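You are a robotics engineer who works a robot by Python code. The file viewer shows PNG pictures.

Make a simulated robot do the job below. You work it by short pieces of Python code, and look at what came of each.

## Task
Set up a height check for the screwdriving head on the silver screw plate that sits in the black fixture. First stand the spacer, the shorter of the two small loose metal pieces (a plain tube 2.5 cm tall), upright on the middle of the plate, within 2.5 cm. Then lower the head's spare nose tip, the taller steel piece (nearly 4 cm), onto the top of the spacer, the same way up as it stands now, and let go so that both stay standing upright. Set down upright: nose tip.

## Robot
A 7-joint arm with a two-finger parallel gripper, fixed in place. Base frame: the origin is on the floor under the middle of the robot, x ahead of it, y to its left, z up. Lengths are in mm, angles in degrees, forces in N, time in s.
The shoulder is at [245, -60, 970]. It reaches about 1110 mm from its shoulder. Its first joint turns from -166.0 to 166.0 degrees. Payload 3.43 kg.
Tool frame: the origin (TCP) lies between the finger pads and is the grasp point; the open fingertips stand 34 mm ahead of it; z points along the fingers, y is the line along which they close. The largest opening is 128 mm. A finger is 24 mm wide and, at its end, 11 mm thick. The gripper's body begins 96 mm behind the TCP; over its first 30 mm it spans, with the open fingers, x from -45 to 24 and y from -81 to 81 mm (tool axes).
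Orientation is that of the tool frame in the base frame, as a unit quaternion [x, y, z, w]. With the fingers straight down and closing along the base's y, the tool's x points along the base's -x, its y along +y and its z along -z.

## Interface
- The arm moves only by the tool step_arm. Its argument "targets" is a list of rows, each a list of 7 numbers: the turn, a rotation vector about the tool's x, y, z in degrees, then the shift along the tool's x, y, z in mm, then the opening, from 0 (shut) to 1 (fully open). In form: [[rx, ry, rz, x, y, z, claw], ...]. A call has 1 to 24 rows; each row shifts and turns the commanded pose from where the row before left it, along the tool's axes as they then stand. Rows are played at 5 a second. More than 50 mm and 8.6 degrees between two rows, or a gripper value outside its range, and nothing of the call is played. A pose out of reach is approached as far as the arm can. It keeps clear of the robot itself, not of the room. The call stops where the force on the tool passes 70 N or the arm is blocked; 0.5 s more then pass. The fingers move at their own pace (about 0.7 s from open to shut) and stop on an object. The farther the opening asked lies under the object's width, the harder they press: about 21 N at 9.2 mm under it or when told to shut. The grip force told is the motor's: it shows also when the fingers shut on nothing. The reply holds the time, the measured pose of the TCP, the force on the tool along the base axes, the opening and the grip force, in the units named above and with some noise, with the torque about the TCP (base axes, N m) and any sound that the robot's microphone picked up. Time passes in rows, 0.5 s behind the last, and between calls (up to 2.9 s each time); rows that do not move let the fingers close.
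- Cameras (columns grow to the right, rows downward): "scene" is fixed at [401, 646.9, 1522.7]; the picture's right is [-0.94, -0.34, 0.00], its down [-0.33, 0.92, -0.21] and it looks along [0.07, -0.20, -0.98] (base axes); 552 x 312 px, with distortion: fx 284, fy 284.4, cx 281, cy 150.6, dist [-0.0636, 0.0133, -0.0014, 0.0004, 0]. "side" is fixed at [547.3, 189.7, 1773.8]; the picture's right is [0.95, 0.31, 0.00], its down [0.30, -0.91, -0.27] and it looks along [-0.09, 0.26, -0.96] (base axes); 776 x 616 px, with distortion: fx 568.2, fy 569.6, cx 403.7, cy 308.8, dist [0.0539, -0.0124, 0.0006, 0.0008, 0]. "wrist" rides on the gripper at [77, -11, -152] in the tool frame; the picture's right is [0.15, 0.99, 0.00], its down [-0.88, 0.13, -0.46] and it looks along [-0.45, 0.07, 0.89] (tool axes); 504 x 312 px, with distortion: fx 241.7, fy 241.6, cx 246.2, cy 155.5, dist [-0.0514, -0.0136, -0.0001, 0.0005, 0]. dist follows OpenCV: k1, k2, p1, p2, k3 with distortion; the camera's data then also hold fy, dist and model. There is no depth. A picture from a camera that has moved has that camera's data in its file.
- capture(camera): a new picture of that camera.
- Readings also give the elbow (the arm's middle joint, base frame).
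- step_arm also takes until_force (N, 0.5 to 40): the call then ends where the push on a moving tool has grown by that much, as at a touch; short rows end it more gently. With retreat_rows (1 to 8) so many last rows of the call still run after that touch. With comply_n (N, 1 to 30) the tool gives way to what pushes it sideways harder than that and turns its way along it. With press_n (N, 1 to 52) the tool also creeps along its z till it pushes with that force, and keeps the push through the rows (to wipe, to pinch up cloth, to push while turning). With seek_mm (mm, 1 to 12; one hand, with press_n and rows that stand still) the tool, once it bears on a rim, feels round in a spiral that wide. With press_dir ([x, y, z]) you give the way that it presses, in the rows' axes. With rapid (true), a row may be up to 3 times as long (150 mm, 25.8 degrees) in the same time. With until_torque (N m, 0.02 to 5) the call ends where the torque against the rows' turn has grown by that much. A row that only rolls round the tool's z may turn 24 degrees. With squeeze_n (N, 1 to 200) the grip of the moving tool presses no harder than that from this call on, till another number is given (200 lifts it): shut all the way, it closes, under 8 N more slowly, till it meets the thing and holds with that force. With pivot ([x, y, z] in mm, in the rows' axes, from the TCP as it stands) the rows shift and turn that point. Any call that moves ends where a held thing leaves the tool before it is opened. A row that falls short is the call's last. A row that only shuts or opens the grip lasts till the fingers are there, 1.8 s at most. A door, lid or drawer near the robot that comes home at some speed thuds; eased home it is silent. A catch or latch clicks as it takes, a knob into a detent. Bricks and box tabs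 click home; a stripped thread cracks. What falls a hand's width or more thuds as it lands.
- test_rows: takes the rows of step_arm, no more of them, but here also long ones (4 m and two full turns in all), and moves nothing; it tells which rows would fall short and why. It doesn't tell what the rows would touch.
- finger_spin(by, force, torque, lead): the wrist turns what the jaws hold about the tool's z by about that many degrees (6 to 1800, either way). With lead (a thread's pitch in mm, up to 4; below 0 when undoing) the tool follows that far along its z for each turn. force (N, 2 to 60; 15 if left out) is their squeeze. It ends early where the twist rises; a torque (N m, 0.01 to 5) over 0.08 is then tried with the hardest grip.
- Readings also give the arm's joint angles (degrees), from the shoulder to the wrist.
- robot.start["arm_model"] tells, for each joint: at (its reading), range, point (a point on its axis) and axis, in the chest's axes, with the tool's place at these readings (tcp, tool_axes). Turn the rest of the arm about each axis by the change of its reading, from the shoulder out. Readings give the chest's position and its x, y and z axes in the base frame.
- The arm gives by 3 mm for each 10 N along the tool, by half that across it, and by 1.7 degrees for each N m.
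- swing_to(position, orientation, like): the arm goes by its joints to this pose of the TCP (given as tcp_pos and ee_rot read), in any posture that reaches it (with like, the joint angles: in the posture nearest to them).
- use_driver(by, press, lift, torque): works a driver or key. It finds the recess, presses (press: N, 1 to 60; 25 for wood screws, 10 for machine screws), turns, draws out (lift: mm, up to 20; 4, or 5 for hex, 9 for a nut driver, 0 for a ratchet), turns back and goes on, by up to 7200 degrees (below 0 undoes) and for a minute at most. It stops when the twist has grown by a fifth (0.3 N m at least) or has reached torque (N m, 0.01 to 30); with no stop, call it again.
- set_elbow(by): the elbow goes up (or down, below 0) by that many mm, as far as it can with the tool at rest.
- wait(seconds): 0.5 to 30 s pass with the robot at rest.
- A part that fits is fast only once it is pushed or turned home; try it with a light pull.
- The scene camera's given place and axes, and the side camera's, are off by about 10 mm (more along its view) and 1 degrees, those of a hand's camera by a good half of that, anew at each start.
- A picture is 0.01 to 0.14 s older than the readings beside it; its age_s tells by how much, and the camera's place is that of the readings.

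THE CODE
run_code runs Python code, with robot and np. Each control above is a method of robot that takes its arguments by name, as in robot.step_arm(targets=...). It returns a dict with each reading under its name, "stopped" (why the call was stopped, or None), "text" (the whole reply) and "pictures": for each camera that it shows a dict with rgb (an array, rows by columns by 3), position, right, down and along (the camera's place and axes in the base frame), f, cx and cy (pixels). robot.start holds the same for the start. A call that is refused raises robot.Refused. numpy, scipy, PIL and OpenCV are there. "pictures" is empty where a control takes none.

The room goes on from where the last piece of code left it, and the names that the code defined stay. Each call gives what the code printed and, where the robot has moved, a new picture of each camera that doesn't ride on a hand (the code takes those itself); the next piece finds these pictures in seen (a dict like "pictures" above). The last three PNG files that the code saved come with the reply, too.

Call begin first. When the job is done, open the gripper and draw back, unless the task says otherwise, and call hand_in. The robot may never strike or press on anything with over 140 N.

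Request:
begin()

```text
The code runs in /workdir/runs/start0.
time: 0.0
tcp_pos: [267.3, 512.6, 1148.5]
ee_rot: [0.0, 1.0, 0.002, -0.001]
contact_force: [-0.3, 1.0, 0.0]
ft_torque: [0.04, -0.01, 0.03]
width: 128.2
gripper_force: 0.1
joint angles: [-90.2, 16.2, 1.9, 78.6, 13.8, 85.0, 78.2]
elbow: [243.1, 107.3, 1393.9]
chest position: [258.8, 0.9, 966.4]
chest axes: [[0.9999, 0.0, -0.0136], [0.0, 1.0, 0.0], [0.0136, 0.0, 0.9999]]
at 0 s; pictures: scene, side
```

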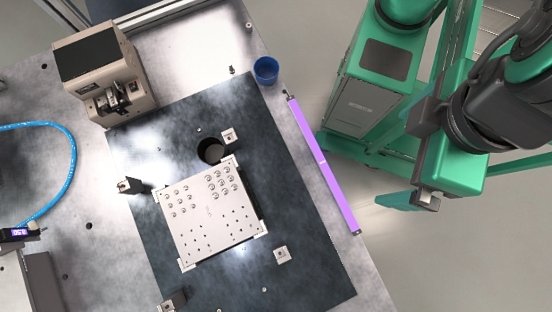

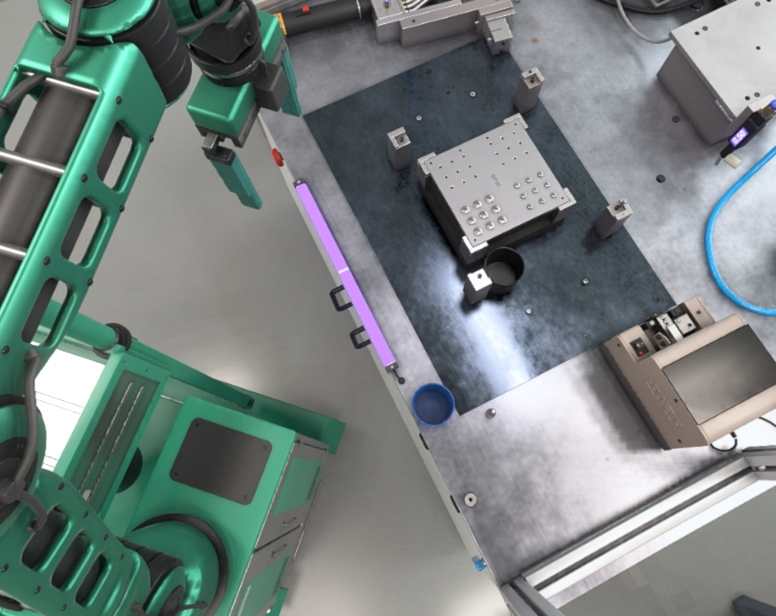

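```python
from PIL import Image
import cv2
s=robot.start
for k,v in s.items():
    if k!='pictures': print(k,v)
for k,p in s['pictures'].items():
    print(k,{a:b for a,b in p.items() if a!='rgb'})
def save(img,name,sc=2,box=None):
    im=Image.fromarray(img)
    if box: im=im.crop(box)
    im=im.resize((int(im.width*sc),int(im.height*sc)),Image.BICUBIC); im.save(name)
w=robot.capture(camera='wrist')
print(w.keys())
print({a:b for a,b in w['pictures']['wrist'].items() if a!='rgb'})
save(s['pictures']['scene']['rgb'],'a.png',3)
save(s['pictures']['side']['rgb'],'b.png',4,(380,330,640,600))
save(w['pictures']['wrist']['rgb'],'c.png',2)
```

```text
stopped None
text time: 0.0
tcp_pos: [267.3, 512.6, 1148.5]
ee_rot: [0.0, 1.0, 0.002, -0.001]
contact_force: [-0.3, 1.0, 0.0]
ft_torque: [0.04, -0.01, 0.03]
width: 128.2
gripper_force: 0.1
joint angles: [-90.2, 16.2, 1.9, 78.6, 13.8, 85.0, 78.2]
elbow: [243.1, 107.3, 1393.9]
chest position: [258.8, 0.9, 966.4]
chest axes: [[0.9999, 0.0, -0.0136], [0.0, 1.0, 0.0], [0.0136, 0.0, 0.9999]]
time 0.0
tcp_pos [267.3, 512.6, 1148.5]
ee_rot [0.0, 1.0, 0.002, -0.001]
contact_force [-0.3, 1.0, 0.0]
ft_torque [0.04, -0.01, 0.03]
width 128.2
gripper_force 0.1
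joint angles [-90.2, 16.2, 1.9, 78.6, 13.8, 85.0, 78.2]
elbow [243.1, 107.3, 1393.9]
chest position [258.8, 0.9, 966.4]
chest axes [[0.9999, 0.0, -0.0136], [0.0, 1.0, 0.0], [0.0136, 0.0, 0.9999]]
arm_model {'at': [-90.15, 16.23, 1.92, 78.57, 13.83, 84.99, 78.22], 'range': [[-164.0, 164.0], [-84.0, 118.0], [-147.0, 147.0], [2.0, 147.0], [-84.0, 84.0], [-115.0, 115.0], [-172.0, 172.0]], 'point': [[-11.2, -60.0, -146.5], [-13.2, -60.0, 3.5], [-15.1, -21.8, 134.7], [-20.9, 107.1, 429.5], [-32.1, 427.2, 444.0], [-14.4, 511.3, 437.1], [-12.6, 511.4, 367.1]], 'axis': [[0.0136, 0.0, -0.9999], [-0.9999, -0.0027, -0.0136], [-0.0138, 0.2795, 0.9601], [-0.9994, -0.0349, -0.0042], [0.0072, -0.0838, -0.9965], [-0.9786, 0.2043, -0.0242], [0.0251, 0.0017, -0.9997]], 'slides': [False, False, False, False, False, False, False], 'tcp': [-8.1, 511.7, 186.1], 'tool_axes': [[-0.9997, 0.0001, -0.0251], [0.0, 1.0, 0.0017], [0.0251, 0.0017, -0.9997]]}
scene {'position': array([ 401. ,  646.9, 1522.7]), 'right': array([-0.9406, -0.3395,  0.    ]), 'down': array([-0.3317,  0.919 , -0.2132]), 'along': array([ 0.0724, -0.2005, -0.977 ]), 'f': 284.0, 'cx': 281.0, 'cy': 150.6, 'fy': 284.4, 'dist': array([-0.0636,  0.0133, -0.0014,  0.0004,  0.    ]), 'model': 'radial', 'age_s': 0.02}
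wrist {'position': array([ 191.3,  500.1, 1301.3]), 'right': array([-0.1454,  0.9893,  0.0035]), 'down': array([0.8821, 0.128 , 0.4533]), 'along': array([ 0.4481,  0.0691, -0.8913]), 'f': 241.7, 'cx': 246.2, 'cy': 155.5, 'fy': 241.6, 'dist': array([-0.0514, -0.0136, -0.0001,  0.0005,  0.    ]), 'model': 'radial', 'age_s': 0.037}
side {'position': array([ 547.3,  189.7, 1773.8]), 'right': array([0.9498, 0.3129, 0.    ]), 'down': array([ 0.3011, -0.9139, -0.2725]), 'along': array([-0.0852,  0.2588, -0.9622]), 'f': 568.2, 'cx': 403.7, 'cy': 308.8, 'fy': 569.6, 'dist': array([ 0.0539, -0.0124,  0.0006,  0.0008,  0.    ]), 'model': 'radial', 'age_s': 0.024}
dict_keys(['stopped', 'text', 'taken', 'pictures'])
{'position': array([ 191.3,  500.1, 1301.3]), 'right': array([-0.1454,  0.9893,  0.0035]), 'down': array([0.8821, 0.128 , 0.4533]), 'along': array([ 0.4481,  0.0691, -0.8913]), 'f': 241.7, 'cx': 246.2, 'cy': 155.5, 'fy': 241.6, 'dist': array([-0.0514, -0.0136, -0.0001,  0.0005,  0.    ]), 'model': 'radial', 'age_s': 0.037}
at 0 s; pictures: a.png, b.png, c.png
```

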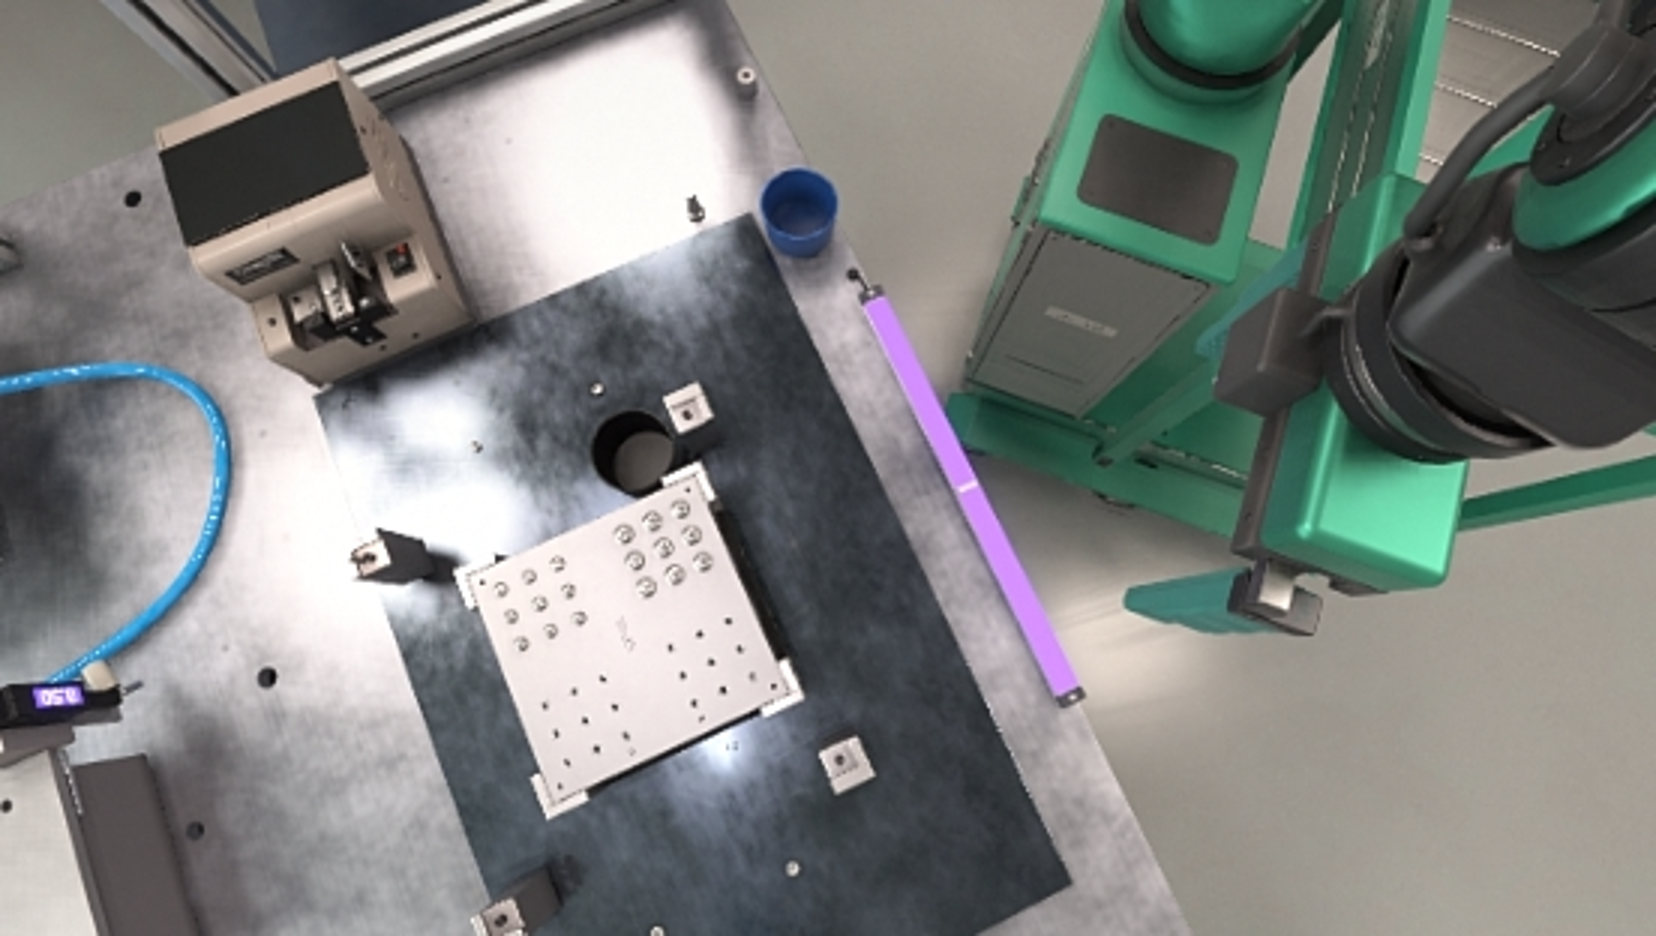

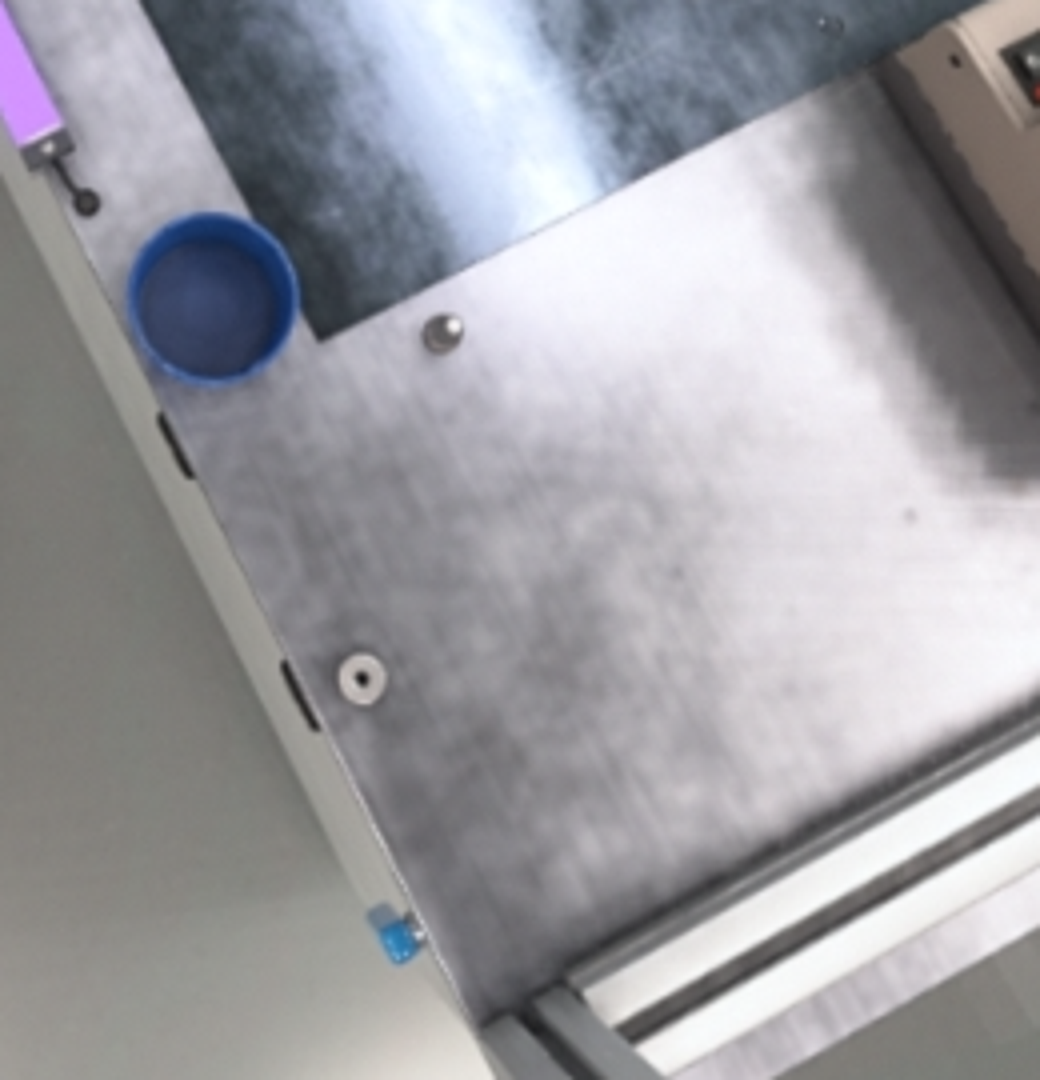

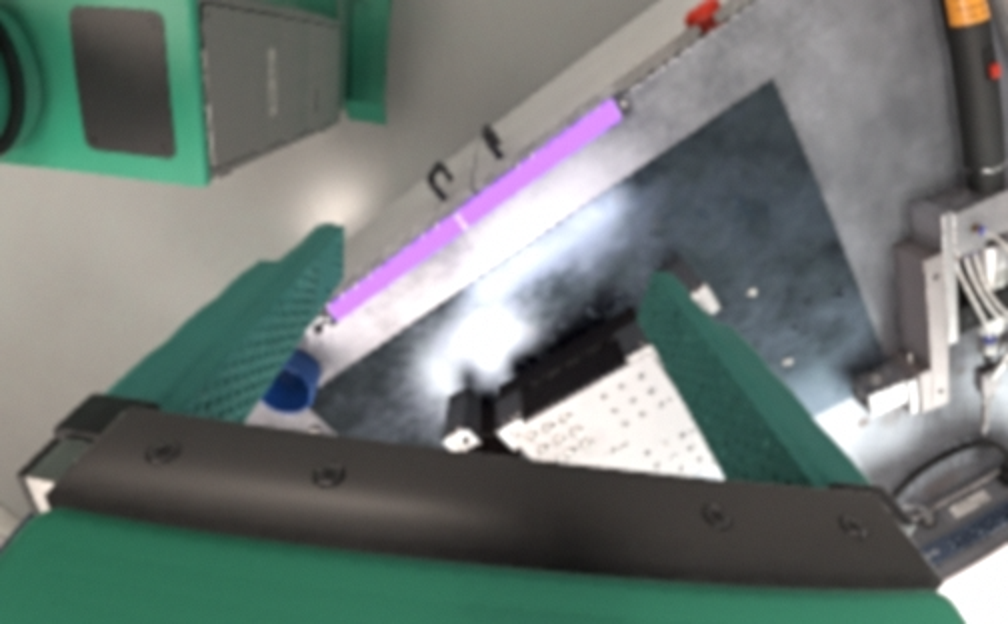

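```python
from scipy.spatial.transform import Rotation as Ro
def K(p): return np.array([[p['f'],0,p['cx']],[0,p['fy'],p['cy']],[0,0,1.]])
def Rm(p): return np.array([p['right'],p['down'],p['along']])
def ray(p,uv):
    n=cv2.undistortPointsIter(np.array([[uv]],float),K(p),np.array(p['dist'],float),None,None,(3,100,1e-9))[0,0]
    d=Rm(p).T@np.array([n[0],n[1],1]); return np.array(p['position'],float),d/np.linalg.norm(d)
def tri(obs):
    A=np.zeros((3,3));b=np.zeros(3);rs=[]
    for p,uv in obs:
        o,d=ray(p,uv);M=np.eye(3)-np.outer(d,d);A+=M;b+=M@o;rs.append((o,M))
    x=np.linalg.solve(A,b);return x.round(1),[round(float(np.linalg.norm(M@(x-o))),1) for o,M in rs]
def onz(p,uv,z):
    o,d=ray(p,uv);return (o+d*(z-o[2])/d[2]).round(1)
def proj(p,X):
    X=np.atleast_2d(np.array(X,float));c=(X-np.array(p['position']))@Rm(p).T
    return cv2.projectPoints(c,np.zeros(3),np.zeros(3),K(p),np.array(p['dist'],float))[0][:,0]
sc=s['pictures']['scene'];sd=s['pictures']['side']
print('spacer',tri([(sc,(745/3-.5,76/3-.5)),(sd,(380+362/4-.5,330+679/4-.5))]))
print('nose',tri([(sc,(697/3-.5,214/3-.5)),(sd,(380+441/4-.5,330+335/4-.5))]))
print('matcorner',tri([(sc,(751/3-.5,212/3-.5)),(sd,(380+320/4-.5,330+342/4-.5))]))
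print('matcorner',tri([(sc,(1072/3-.5,882/3-.5)),(sd,(303,116))]))
print('plate',tri([(sc,(625/3-.5,635/3-.5)),(sd,(496,181))]))
print('cup',tri([(sc,(799/3-.5,203/3-.5)),(sd,(380+214/4-.5,330+299/4-.5))]))
print('post',tri([(sc,(688/3-.5,409/3-.5)),(sd,(479,280))]))
print('post',tri([(sc,(846/3-.5,765/3-.5)),(sd,(398,138))]))
save(sd['rgb'],'b.png',4,(380,60,660,330))
save(sd['rgb'],'a.png',2)
```

```text
spacer (array([665.4, 183.6, 809.8]), [4.2, 4.2])
nose (array([660.5, 326.2, 791.4]), [3.7, 3.7])
matcorner (array([612.9, 307.2, 791.5]), [4.1, 4.1])
matcorner (array([155.2, 766.6, 791.2]), [6.8, 6.8])
plate (array([551.2, 698.6, 884.2]), [3.2, 3.2])
cup (array([563.7, 304.7, 834.5]), [3.6, 3.6])
post (array([574.6, 520.5, 872.4]), [3.6, 3.6])
post (array([364.4, 729.6, 877. ]), [5.4, 5.4])
at 0 s; pictures: b.png, a.png
```

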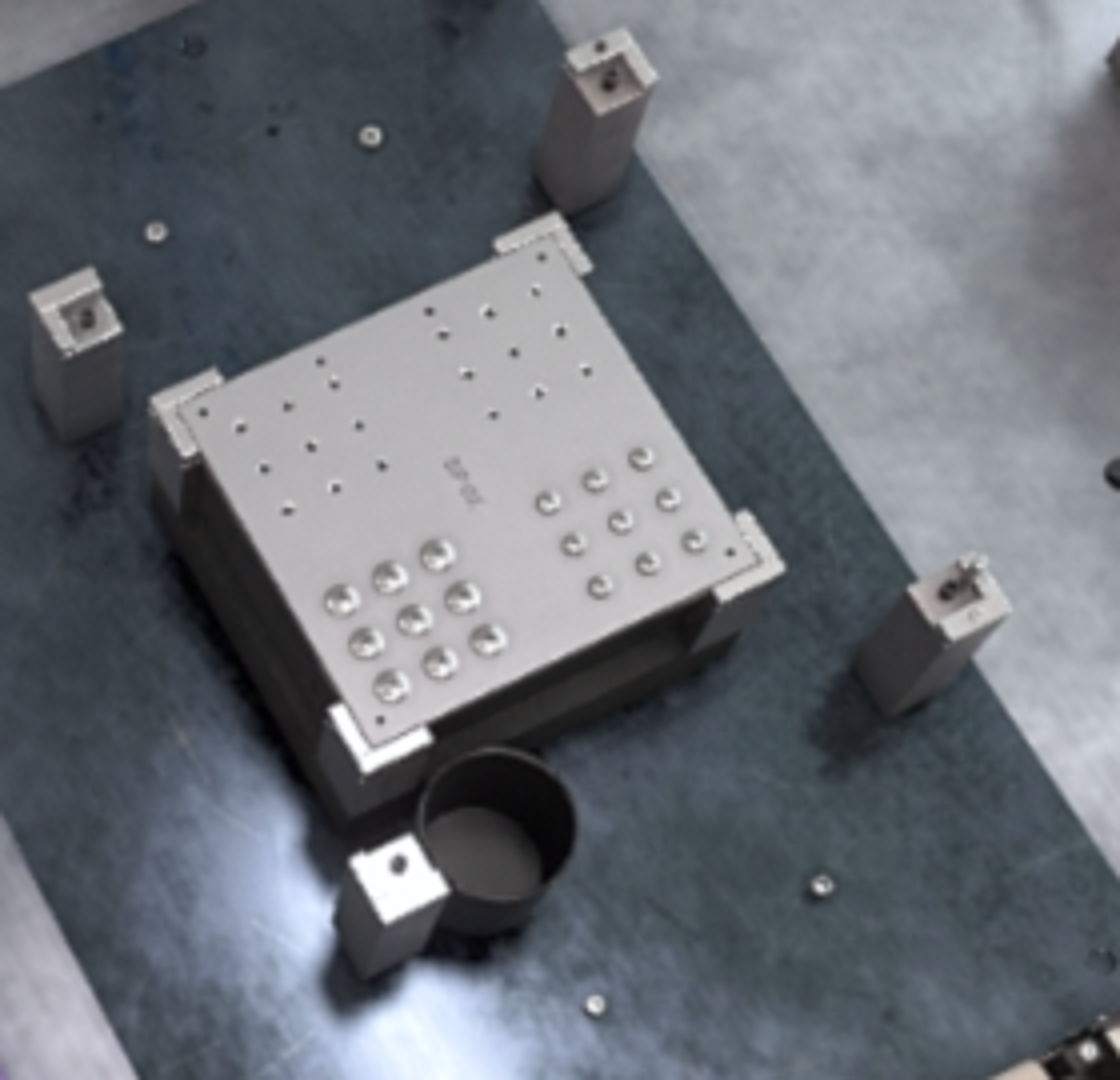

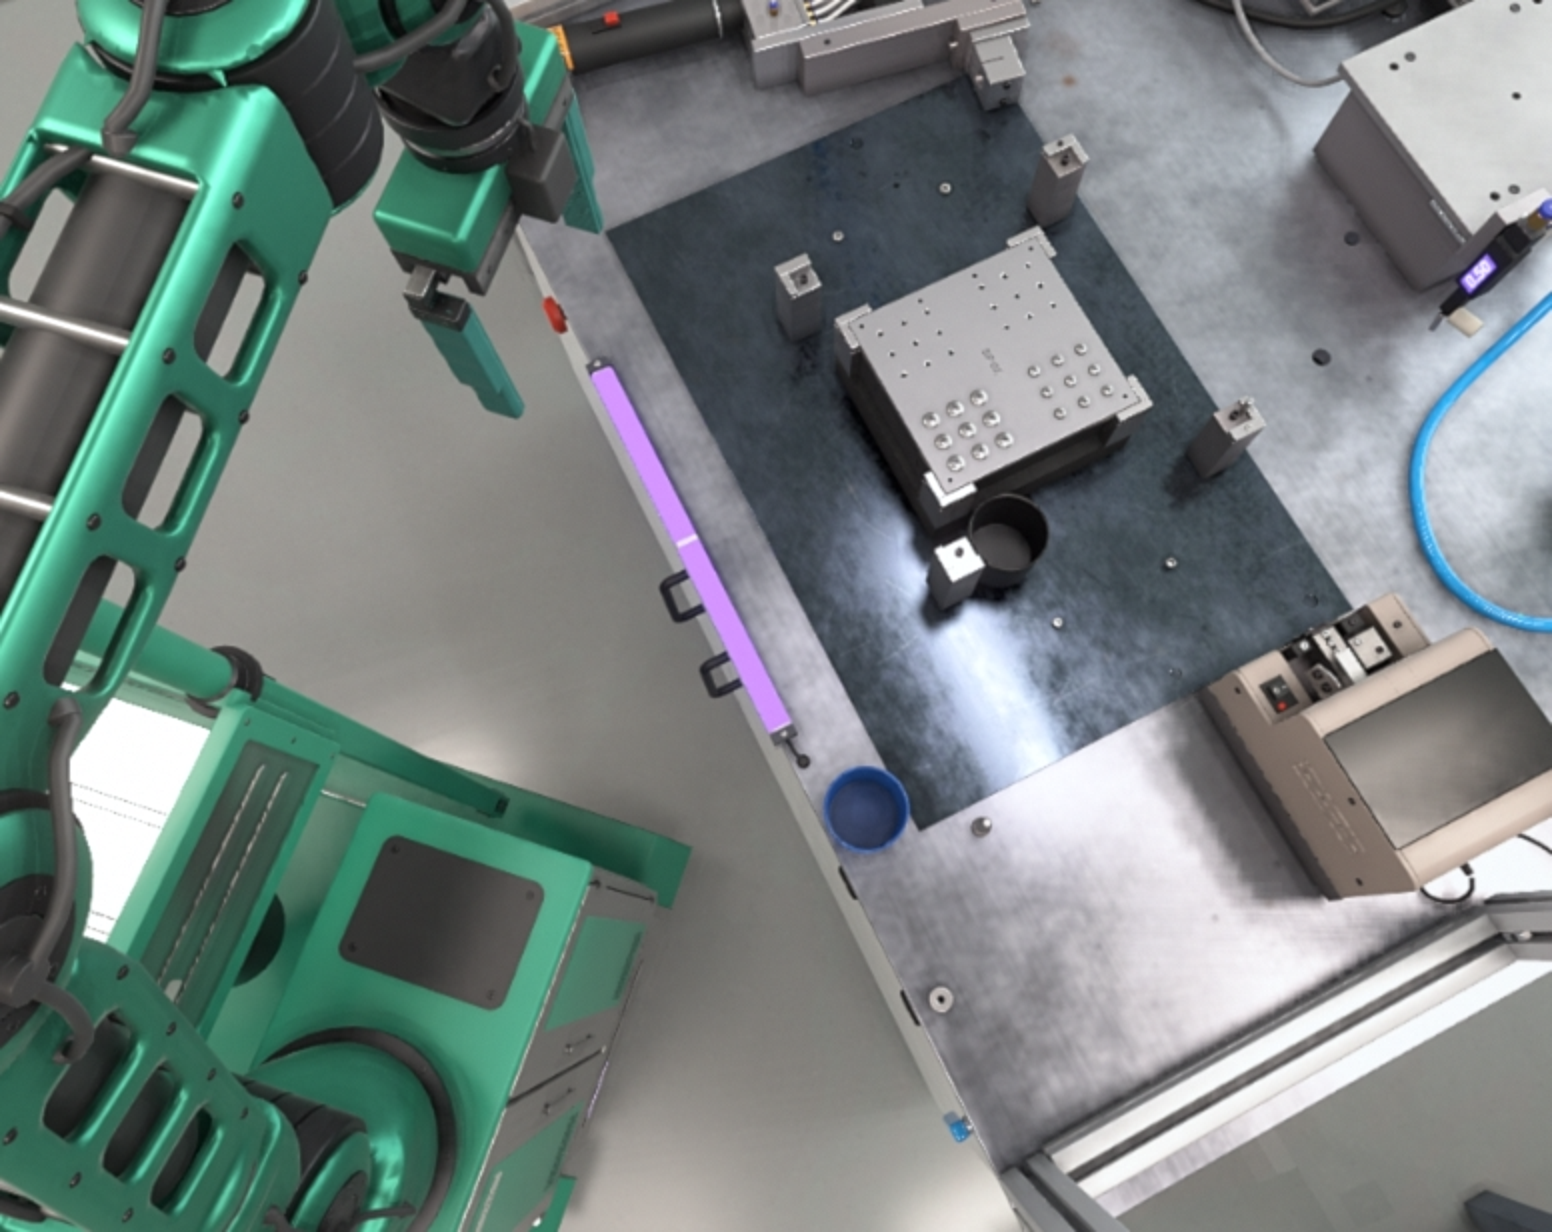

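```python
last=dict(robot.start)
def pose():
    return np.array(last['tcp_pos'],float),Ro.from_quat(last['ee_rot'])
def Rdown(yaw=0,tilt=0):
    # yaw about base z; tilt about the tool's y
    return Ro.from_euler('z',yaw,degrees=True)*Ro.from_quat([0,1,0,0])*Ro.from_euler('y',tilt,degrees=True)
claw=1.0
def rows_to(P,R,step=30,astep=6,c=None,frm=None):
    p0,R0=frm if frm else pose()
    c=claw if c is None else c
    P=np.array(P,float)
    rv=(R0.inv()*R).as_rotvec()
    n=int(max(1,np.ceil(np.linalg.norm(P-p0)/step),np.ceil(np.degrees(np.linalg.norm(rv))/astep)))
    rows=[];Rc=R0
    for i in range(n):
        d=Rc.inv().apply((P-p0)/n)
        rows.append([*np.degrees(rv/n),*d,c]);Rc=Rc*Ro.from_rotvec(rv/n)
    return [[float(x) for x in r] for r in rows]
def rep(r):
    print({k:r.get(k) for k in ['stopped','time','tcp_pos','ee_rot','contact_force','ft_torque','width','gripper_force','joint angles','elbow']})
    for l in r['text'].split('\n'):
        if not any(l.startswith(k) for k in ['time','tcp_pos','ee_rot','contact_force','ft_torque','width','gripper_force','joint angles','elbow','chest']): print('  >',l)
def step(rows,quiet=False,**kw):
    global last
    r=robot.step_arm(targets=rows,**kw);last=r
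    if not quiet: rep(r)
    return r
def go(P,R,step_=30,astep=6,quiet=False,**kw):
    rows=rows_to(P,R,step_,astep)
    for i in range(0,len(rows),24):
        r=step(rows[i:i+24],quiet=quiet,**kw)
        if r['stopped']: 
            print('STOP',r['stopped']);break
    return r
def cap(c='wrist'):
    return robot.capture(camera=c)['pictures'][c]
for uv in [(500,585),(540,616),(745,455)]: print(onz(sd,uv,785))
rows=rows_to([540,330,1080],Rdown(0))
print(robot.test_rows(targets=rows)['text'])
r=go([540,330,1080],Rdown(0))
print(r['pictures'].keys())
w1=cap();save(w1['rgb'],'c.png',3)
```

```text
[744.   75.7 785. ]
[813.5  54.2 785. ]
[1073.8  394.3  785. ]
every row is in reach
{'stopped': None, 'time': 3.8, 'tcp_pos': [538.9, 328.1, 1082.9], 'ee_rot': [0.0, 1.0, 0.0, 0.002], 'contact_force': [-0.3, 0.0, -1.6], 'ft_torque': [-0.02, 0.0, 0.0], 'width': 128.2, 'gripper_force': 0.1, 'joint angles': [-57.6, 4.6, -2.8, 102.5, 1.9, 72.3, 53.0], 'elbow': [290.0, 6.8, 1422.9]}
  > joints allow a turn about the tool's z of: [120.0, -230.0]
dict_keys([])
at 4 s; pictures: scene, side, c.png
```

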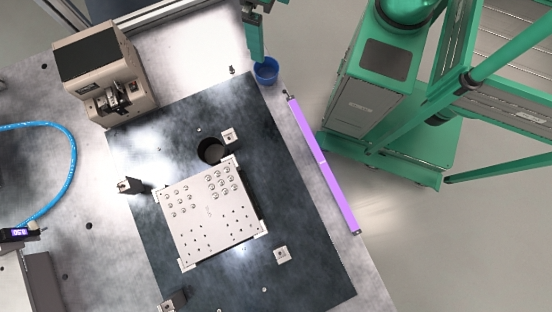

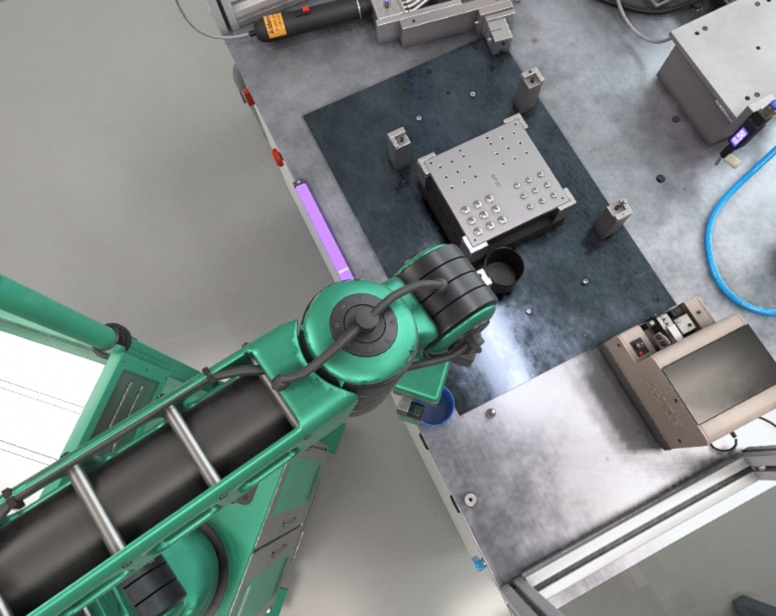

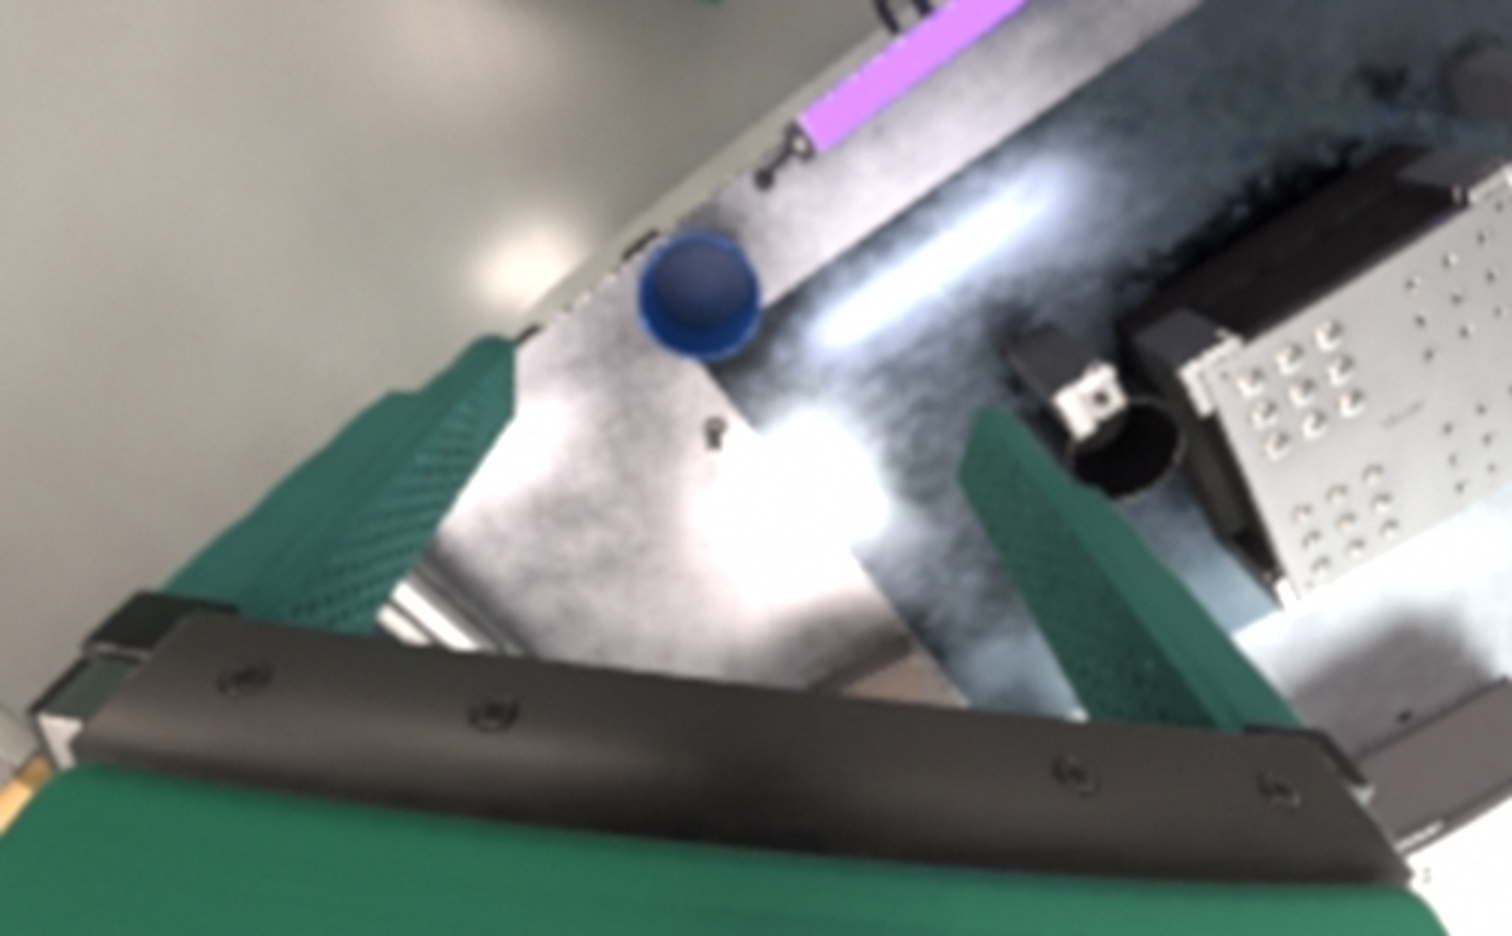

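```python
views=[]
def wait(t=0.5,quiet=True):
    global last
    r=robot.wait(seconds=t);last=r
    if not quiet: rep(r)
    return r
def snap(tag=''):
    r=wait(0.5); p=cap(); p['tcp']=np.array(r['tcp_pos']);p['q']=np.array(r['ee_rot']);p['tag']=tag;p['width']=r['width']
    views.append(p);print(len(views)-1,tag,r['tcp_pos'],r['ee_rot'],r['width']);return p
p=snap('high')
go([660,326,920],Rdown(0),step_=20)
p=snap('nose');save(p['rgb'],'a.png',3)
go([660,190,920],Rdown(0),step_=20)
p=snap('spacer');save(p['rgb'],'b.png',3)
```

```text
0 high [537.3, 329.0, 1082.6] [0.0, 1.0, 0.0, 0.002] 128.2
{'stopped': None, 'time': 6.8, 'tcp_pos': [660.4, 326.2, 919.8], 'ee_rot': [0.0, 1.0, -0.002, -0.001], 'contact_force': [-0.2, -0.1, -0.1], 'ft_torque': [0.01, 0.0, -0.01], 'width': 128.2, 'gripper_force': 0.1, 'joint angles': [-51.1, 21.5, -10.1, 104.1, -5.4, 54.3, 46.1], 'elbow': [379.6, 96.7, 1379.2]}
  > joints allow a turn about the tool's z of: [130.0, -240.0]
1 nose [660.4, 326.7, 920.2] [0.0, 1.0, -0.001, 0.0] 128.2
{'stopped': None, 'time': 9.2, 'tcp_pos': [659.5, 190.3, 919.1], 'ee_rot': [-0.001, 1.0, 0.0, -0.001], 'contact_force': [0.0, -0.5, 0.3], 'ft_torque': [0.0, 0.02, 0.03], 'width': 128.2, 'gripper_force': 0.0, 'joint angles': [-47.0, 12.4, -17.9, 118.0, -5.3, 49.4, 33.5], 'elbow': [347.5, 32.4, 1407.1]}
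  > joints allow a turn about the tool's z of: [140.0, -210.0]
2 spacer [659.6, 190.8, 919.2] [0.0, 1.0, -0.001, -0.001] 128.2
at 10 s; pictures: scene, side, a.png, b.png
```

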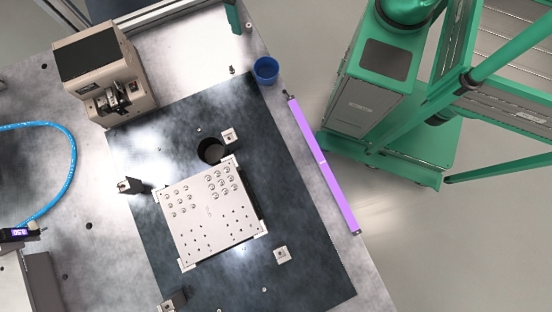

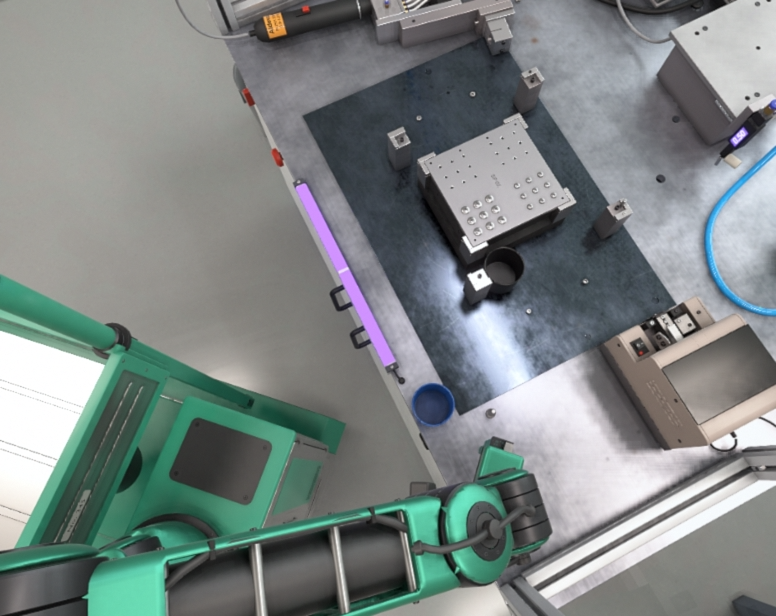

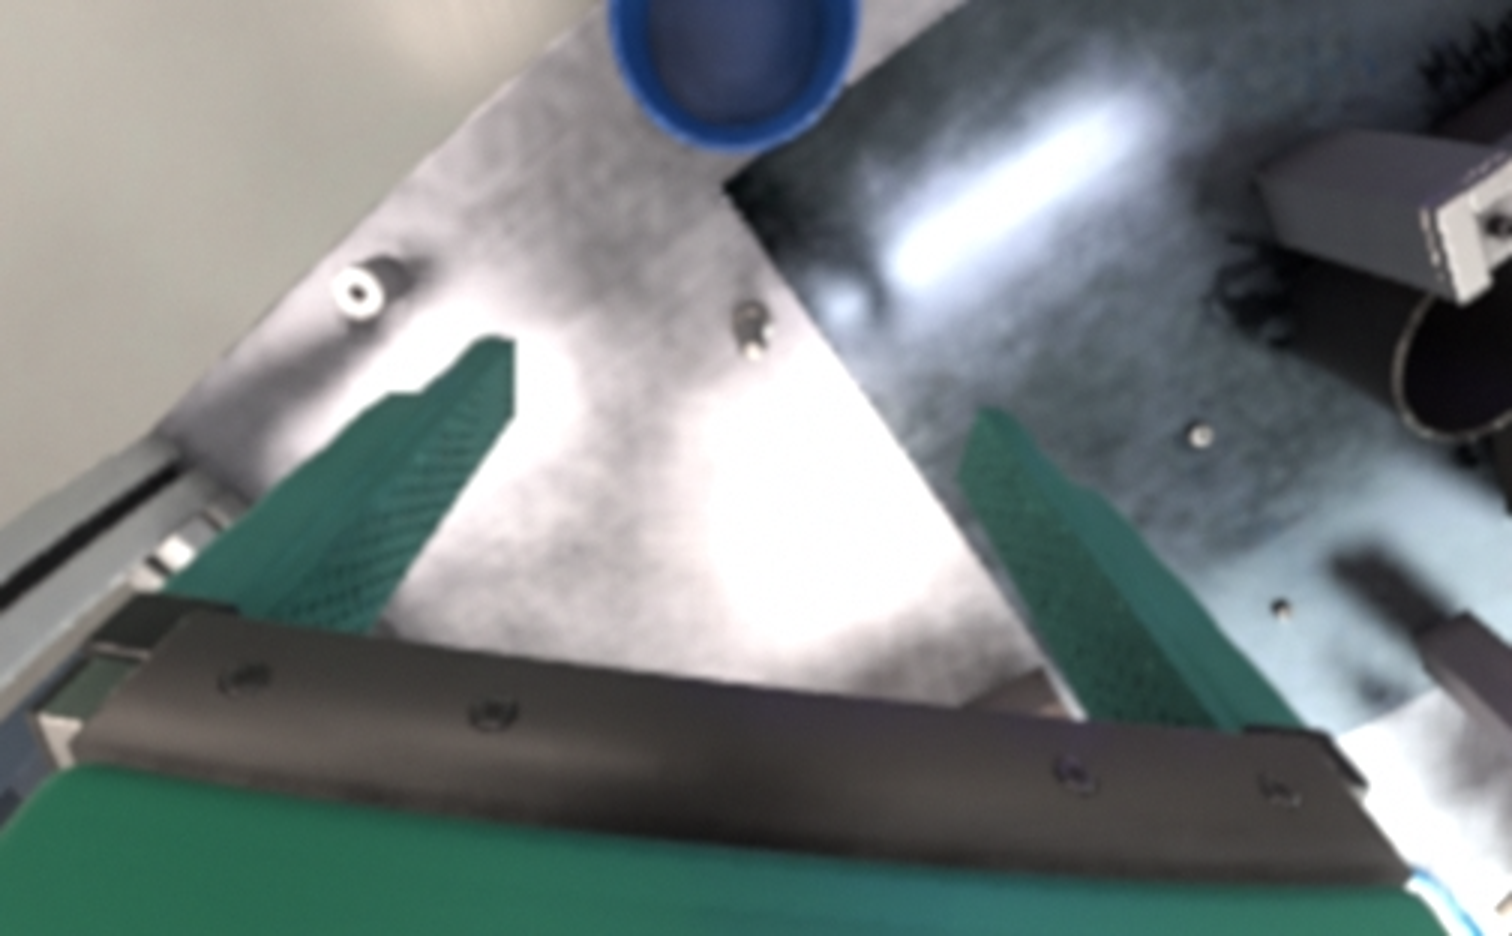

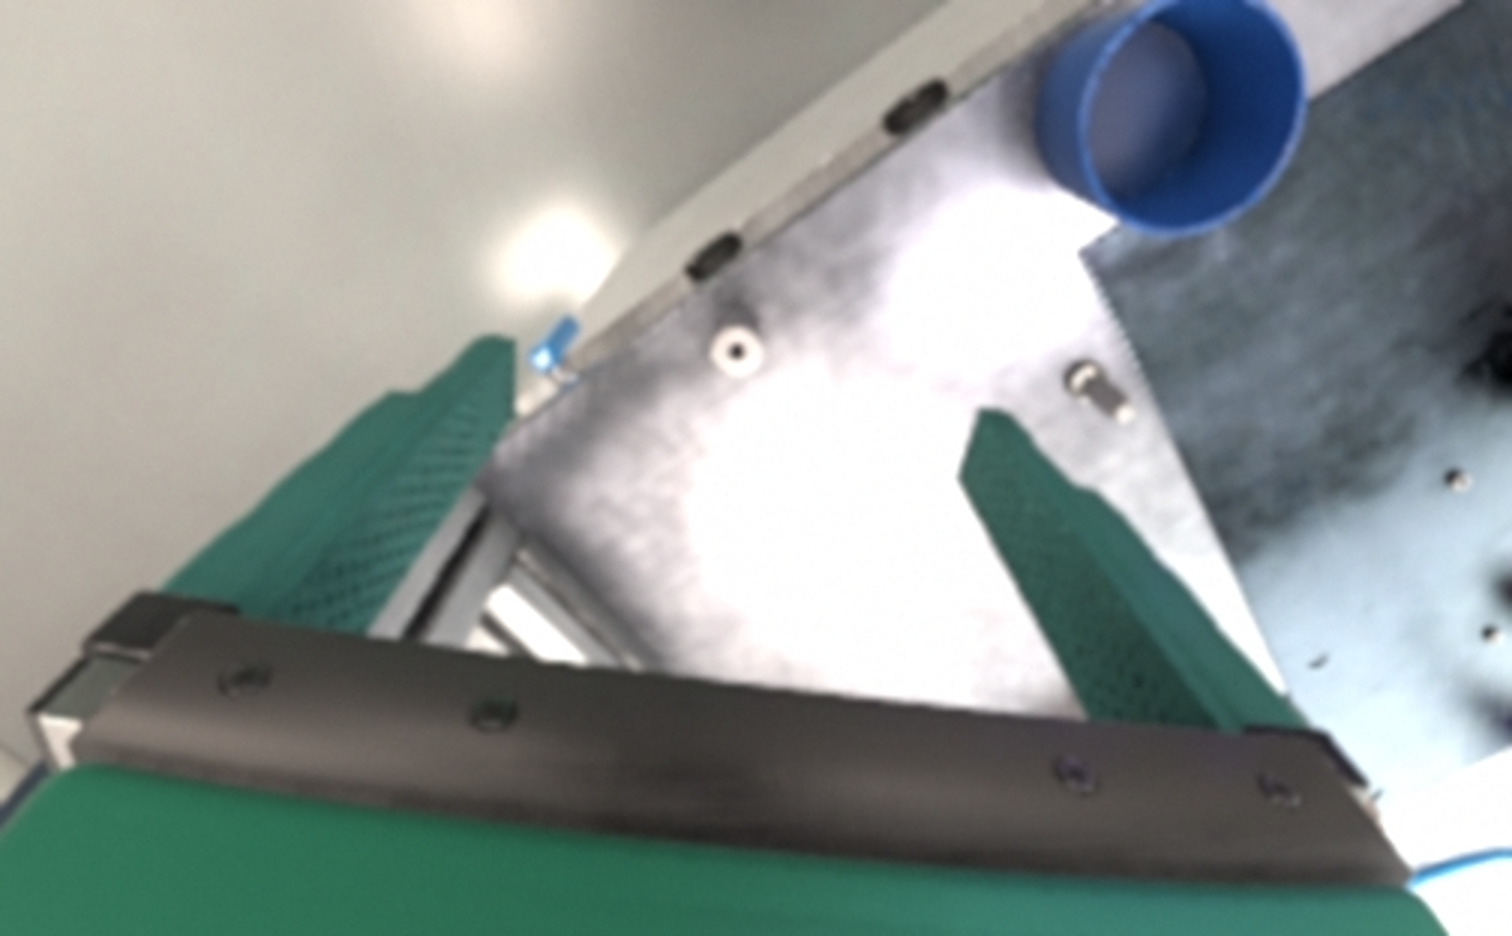

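```python
for P,y in [([660,260,920],45),([660,260,920],100),([650,270,920],160),([660,260,920],-45),([660,260,920],-100)]:
    if y==-45: go([660,260,920],Rdown(45),step_=20,astep=8,quiet=True)
    go(P,Rdown(y),step_=20,astep=8,quiet=True)
    p=snap('yaw%d'%y)
def mosaic(idx,name,sc=2,cols=2):
    ims=[cv2.resize(views[i]['rgb'],None,fx=sc,fy=sc,interpolation=cv2.INTER_CUBIC) for i in idx]
    while len(ims)%cols: ims.append(np.zeros_like(ims[0]))
    Image.fromarray(np.vstack([np.hstack(ims[i:i+cols]) for i in range(0,len(ims),cols)])).save(name)
mosaic([3,4],'a.png',2,1);mosaic([5,6],'b.png',2,1);mosaic([7],'c.png',2,1)
```

```text
3 yaw45 [660.0, 258.0, 921.0] [-0.383, 0.924, 0.001, -0.002] 128.2
4 yaw100 [660.7, 261.5, 918.8] [0.766, -0.643, -0.001, -0.003] 128.2
5 yaw160 [650.3, 269.4, 919.3] [0.985, -0.172, 0.001, 0.004] 128.2
6 yaw-45 [660.1, 260.8, 918.6] [0.381, 0.925, 0.001, 0.001] 128.2
7 yaw-100 [659.1, 259.7, 921.3] [0.766, 0.643, 0.001, -0.001] 128.2
at 26 s; pictures: scene, side, a.png, b.png, c.png
```

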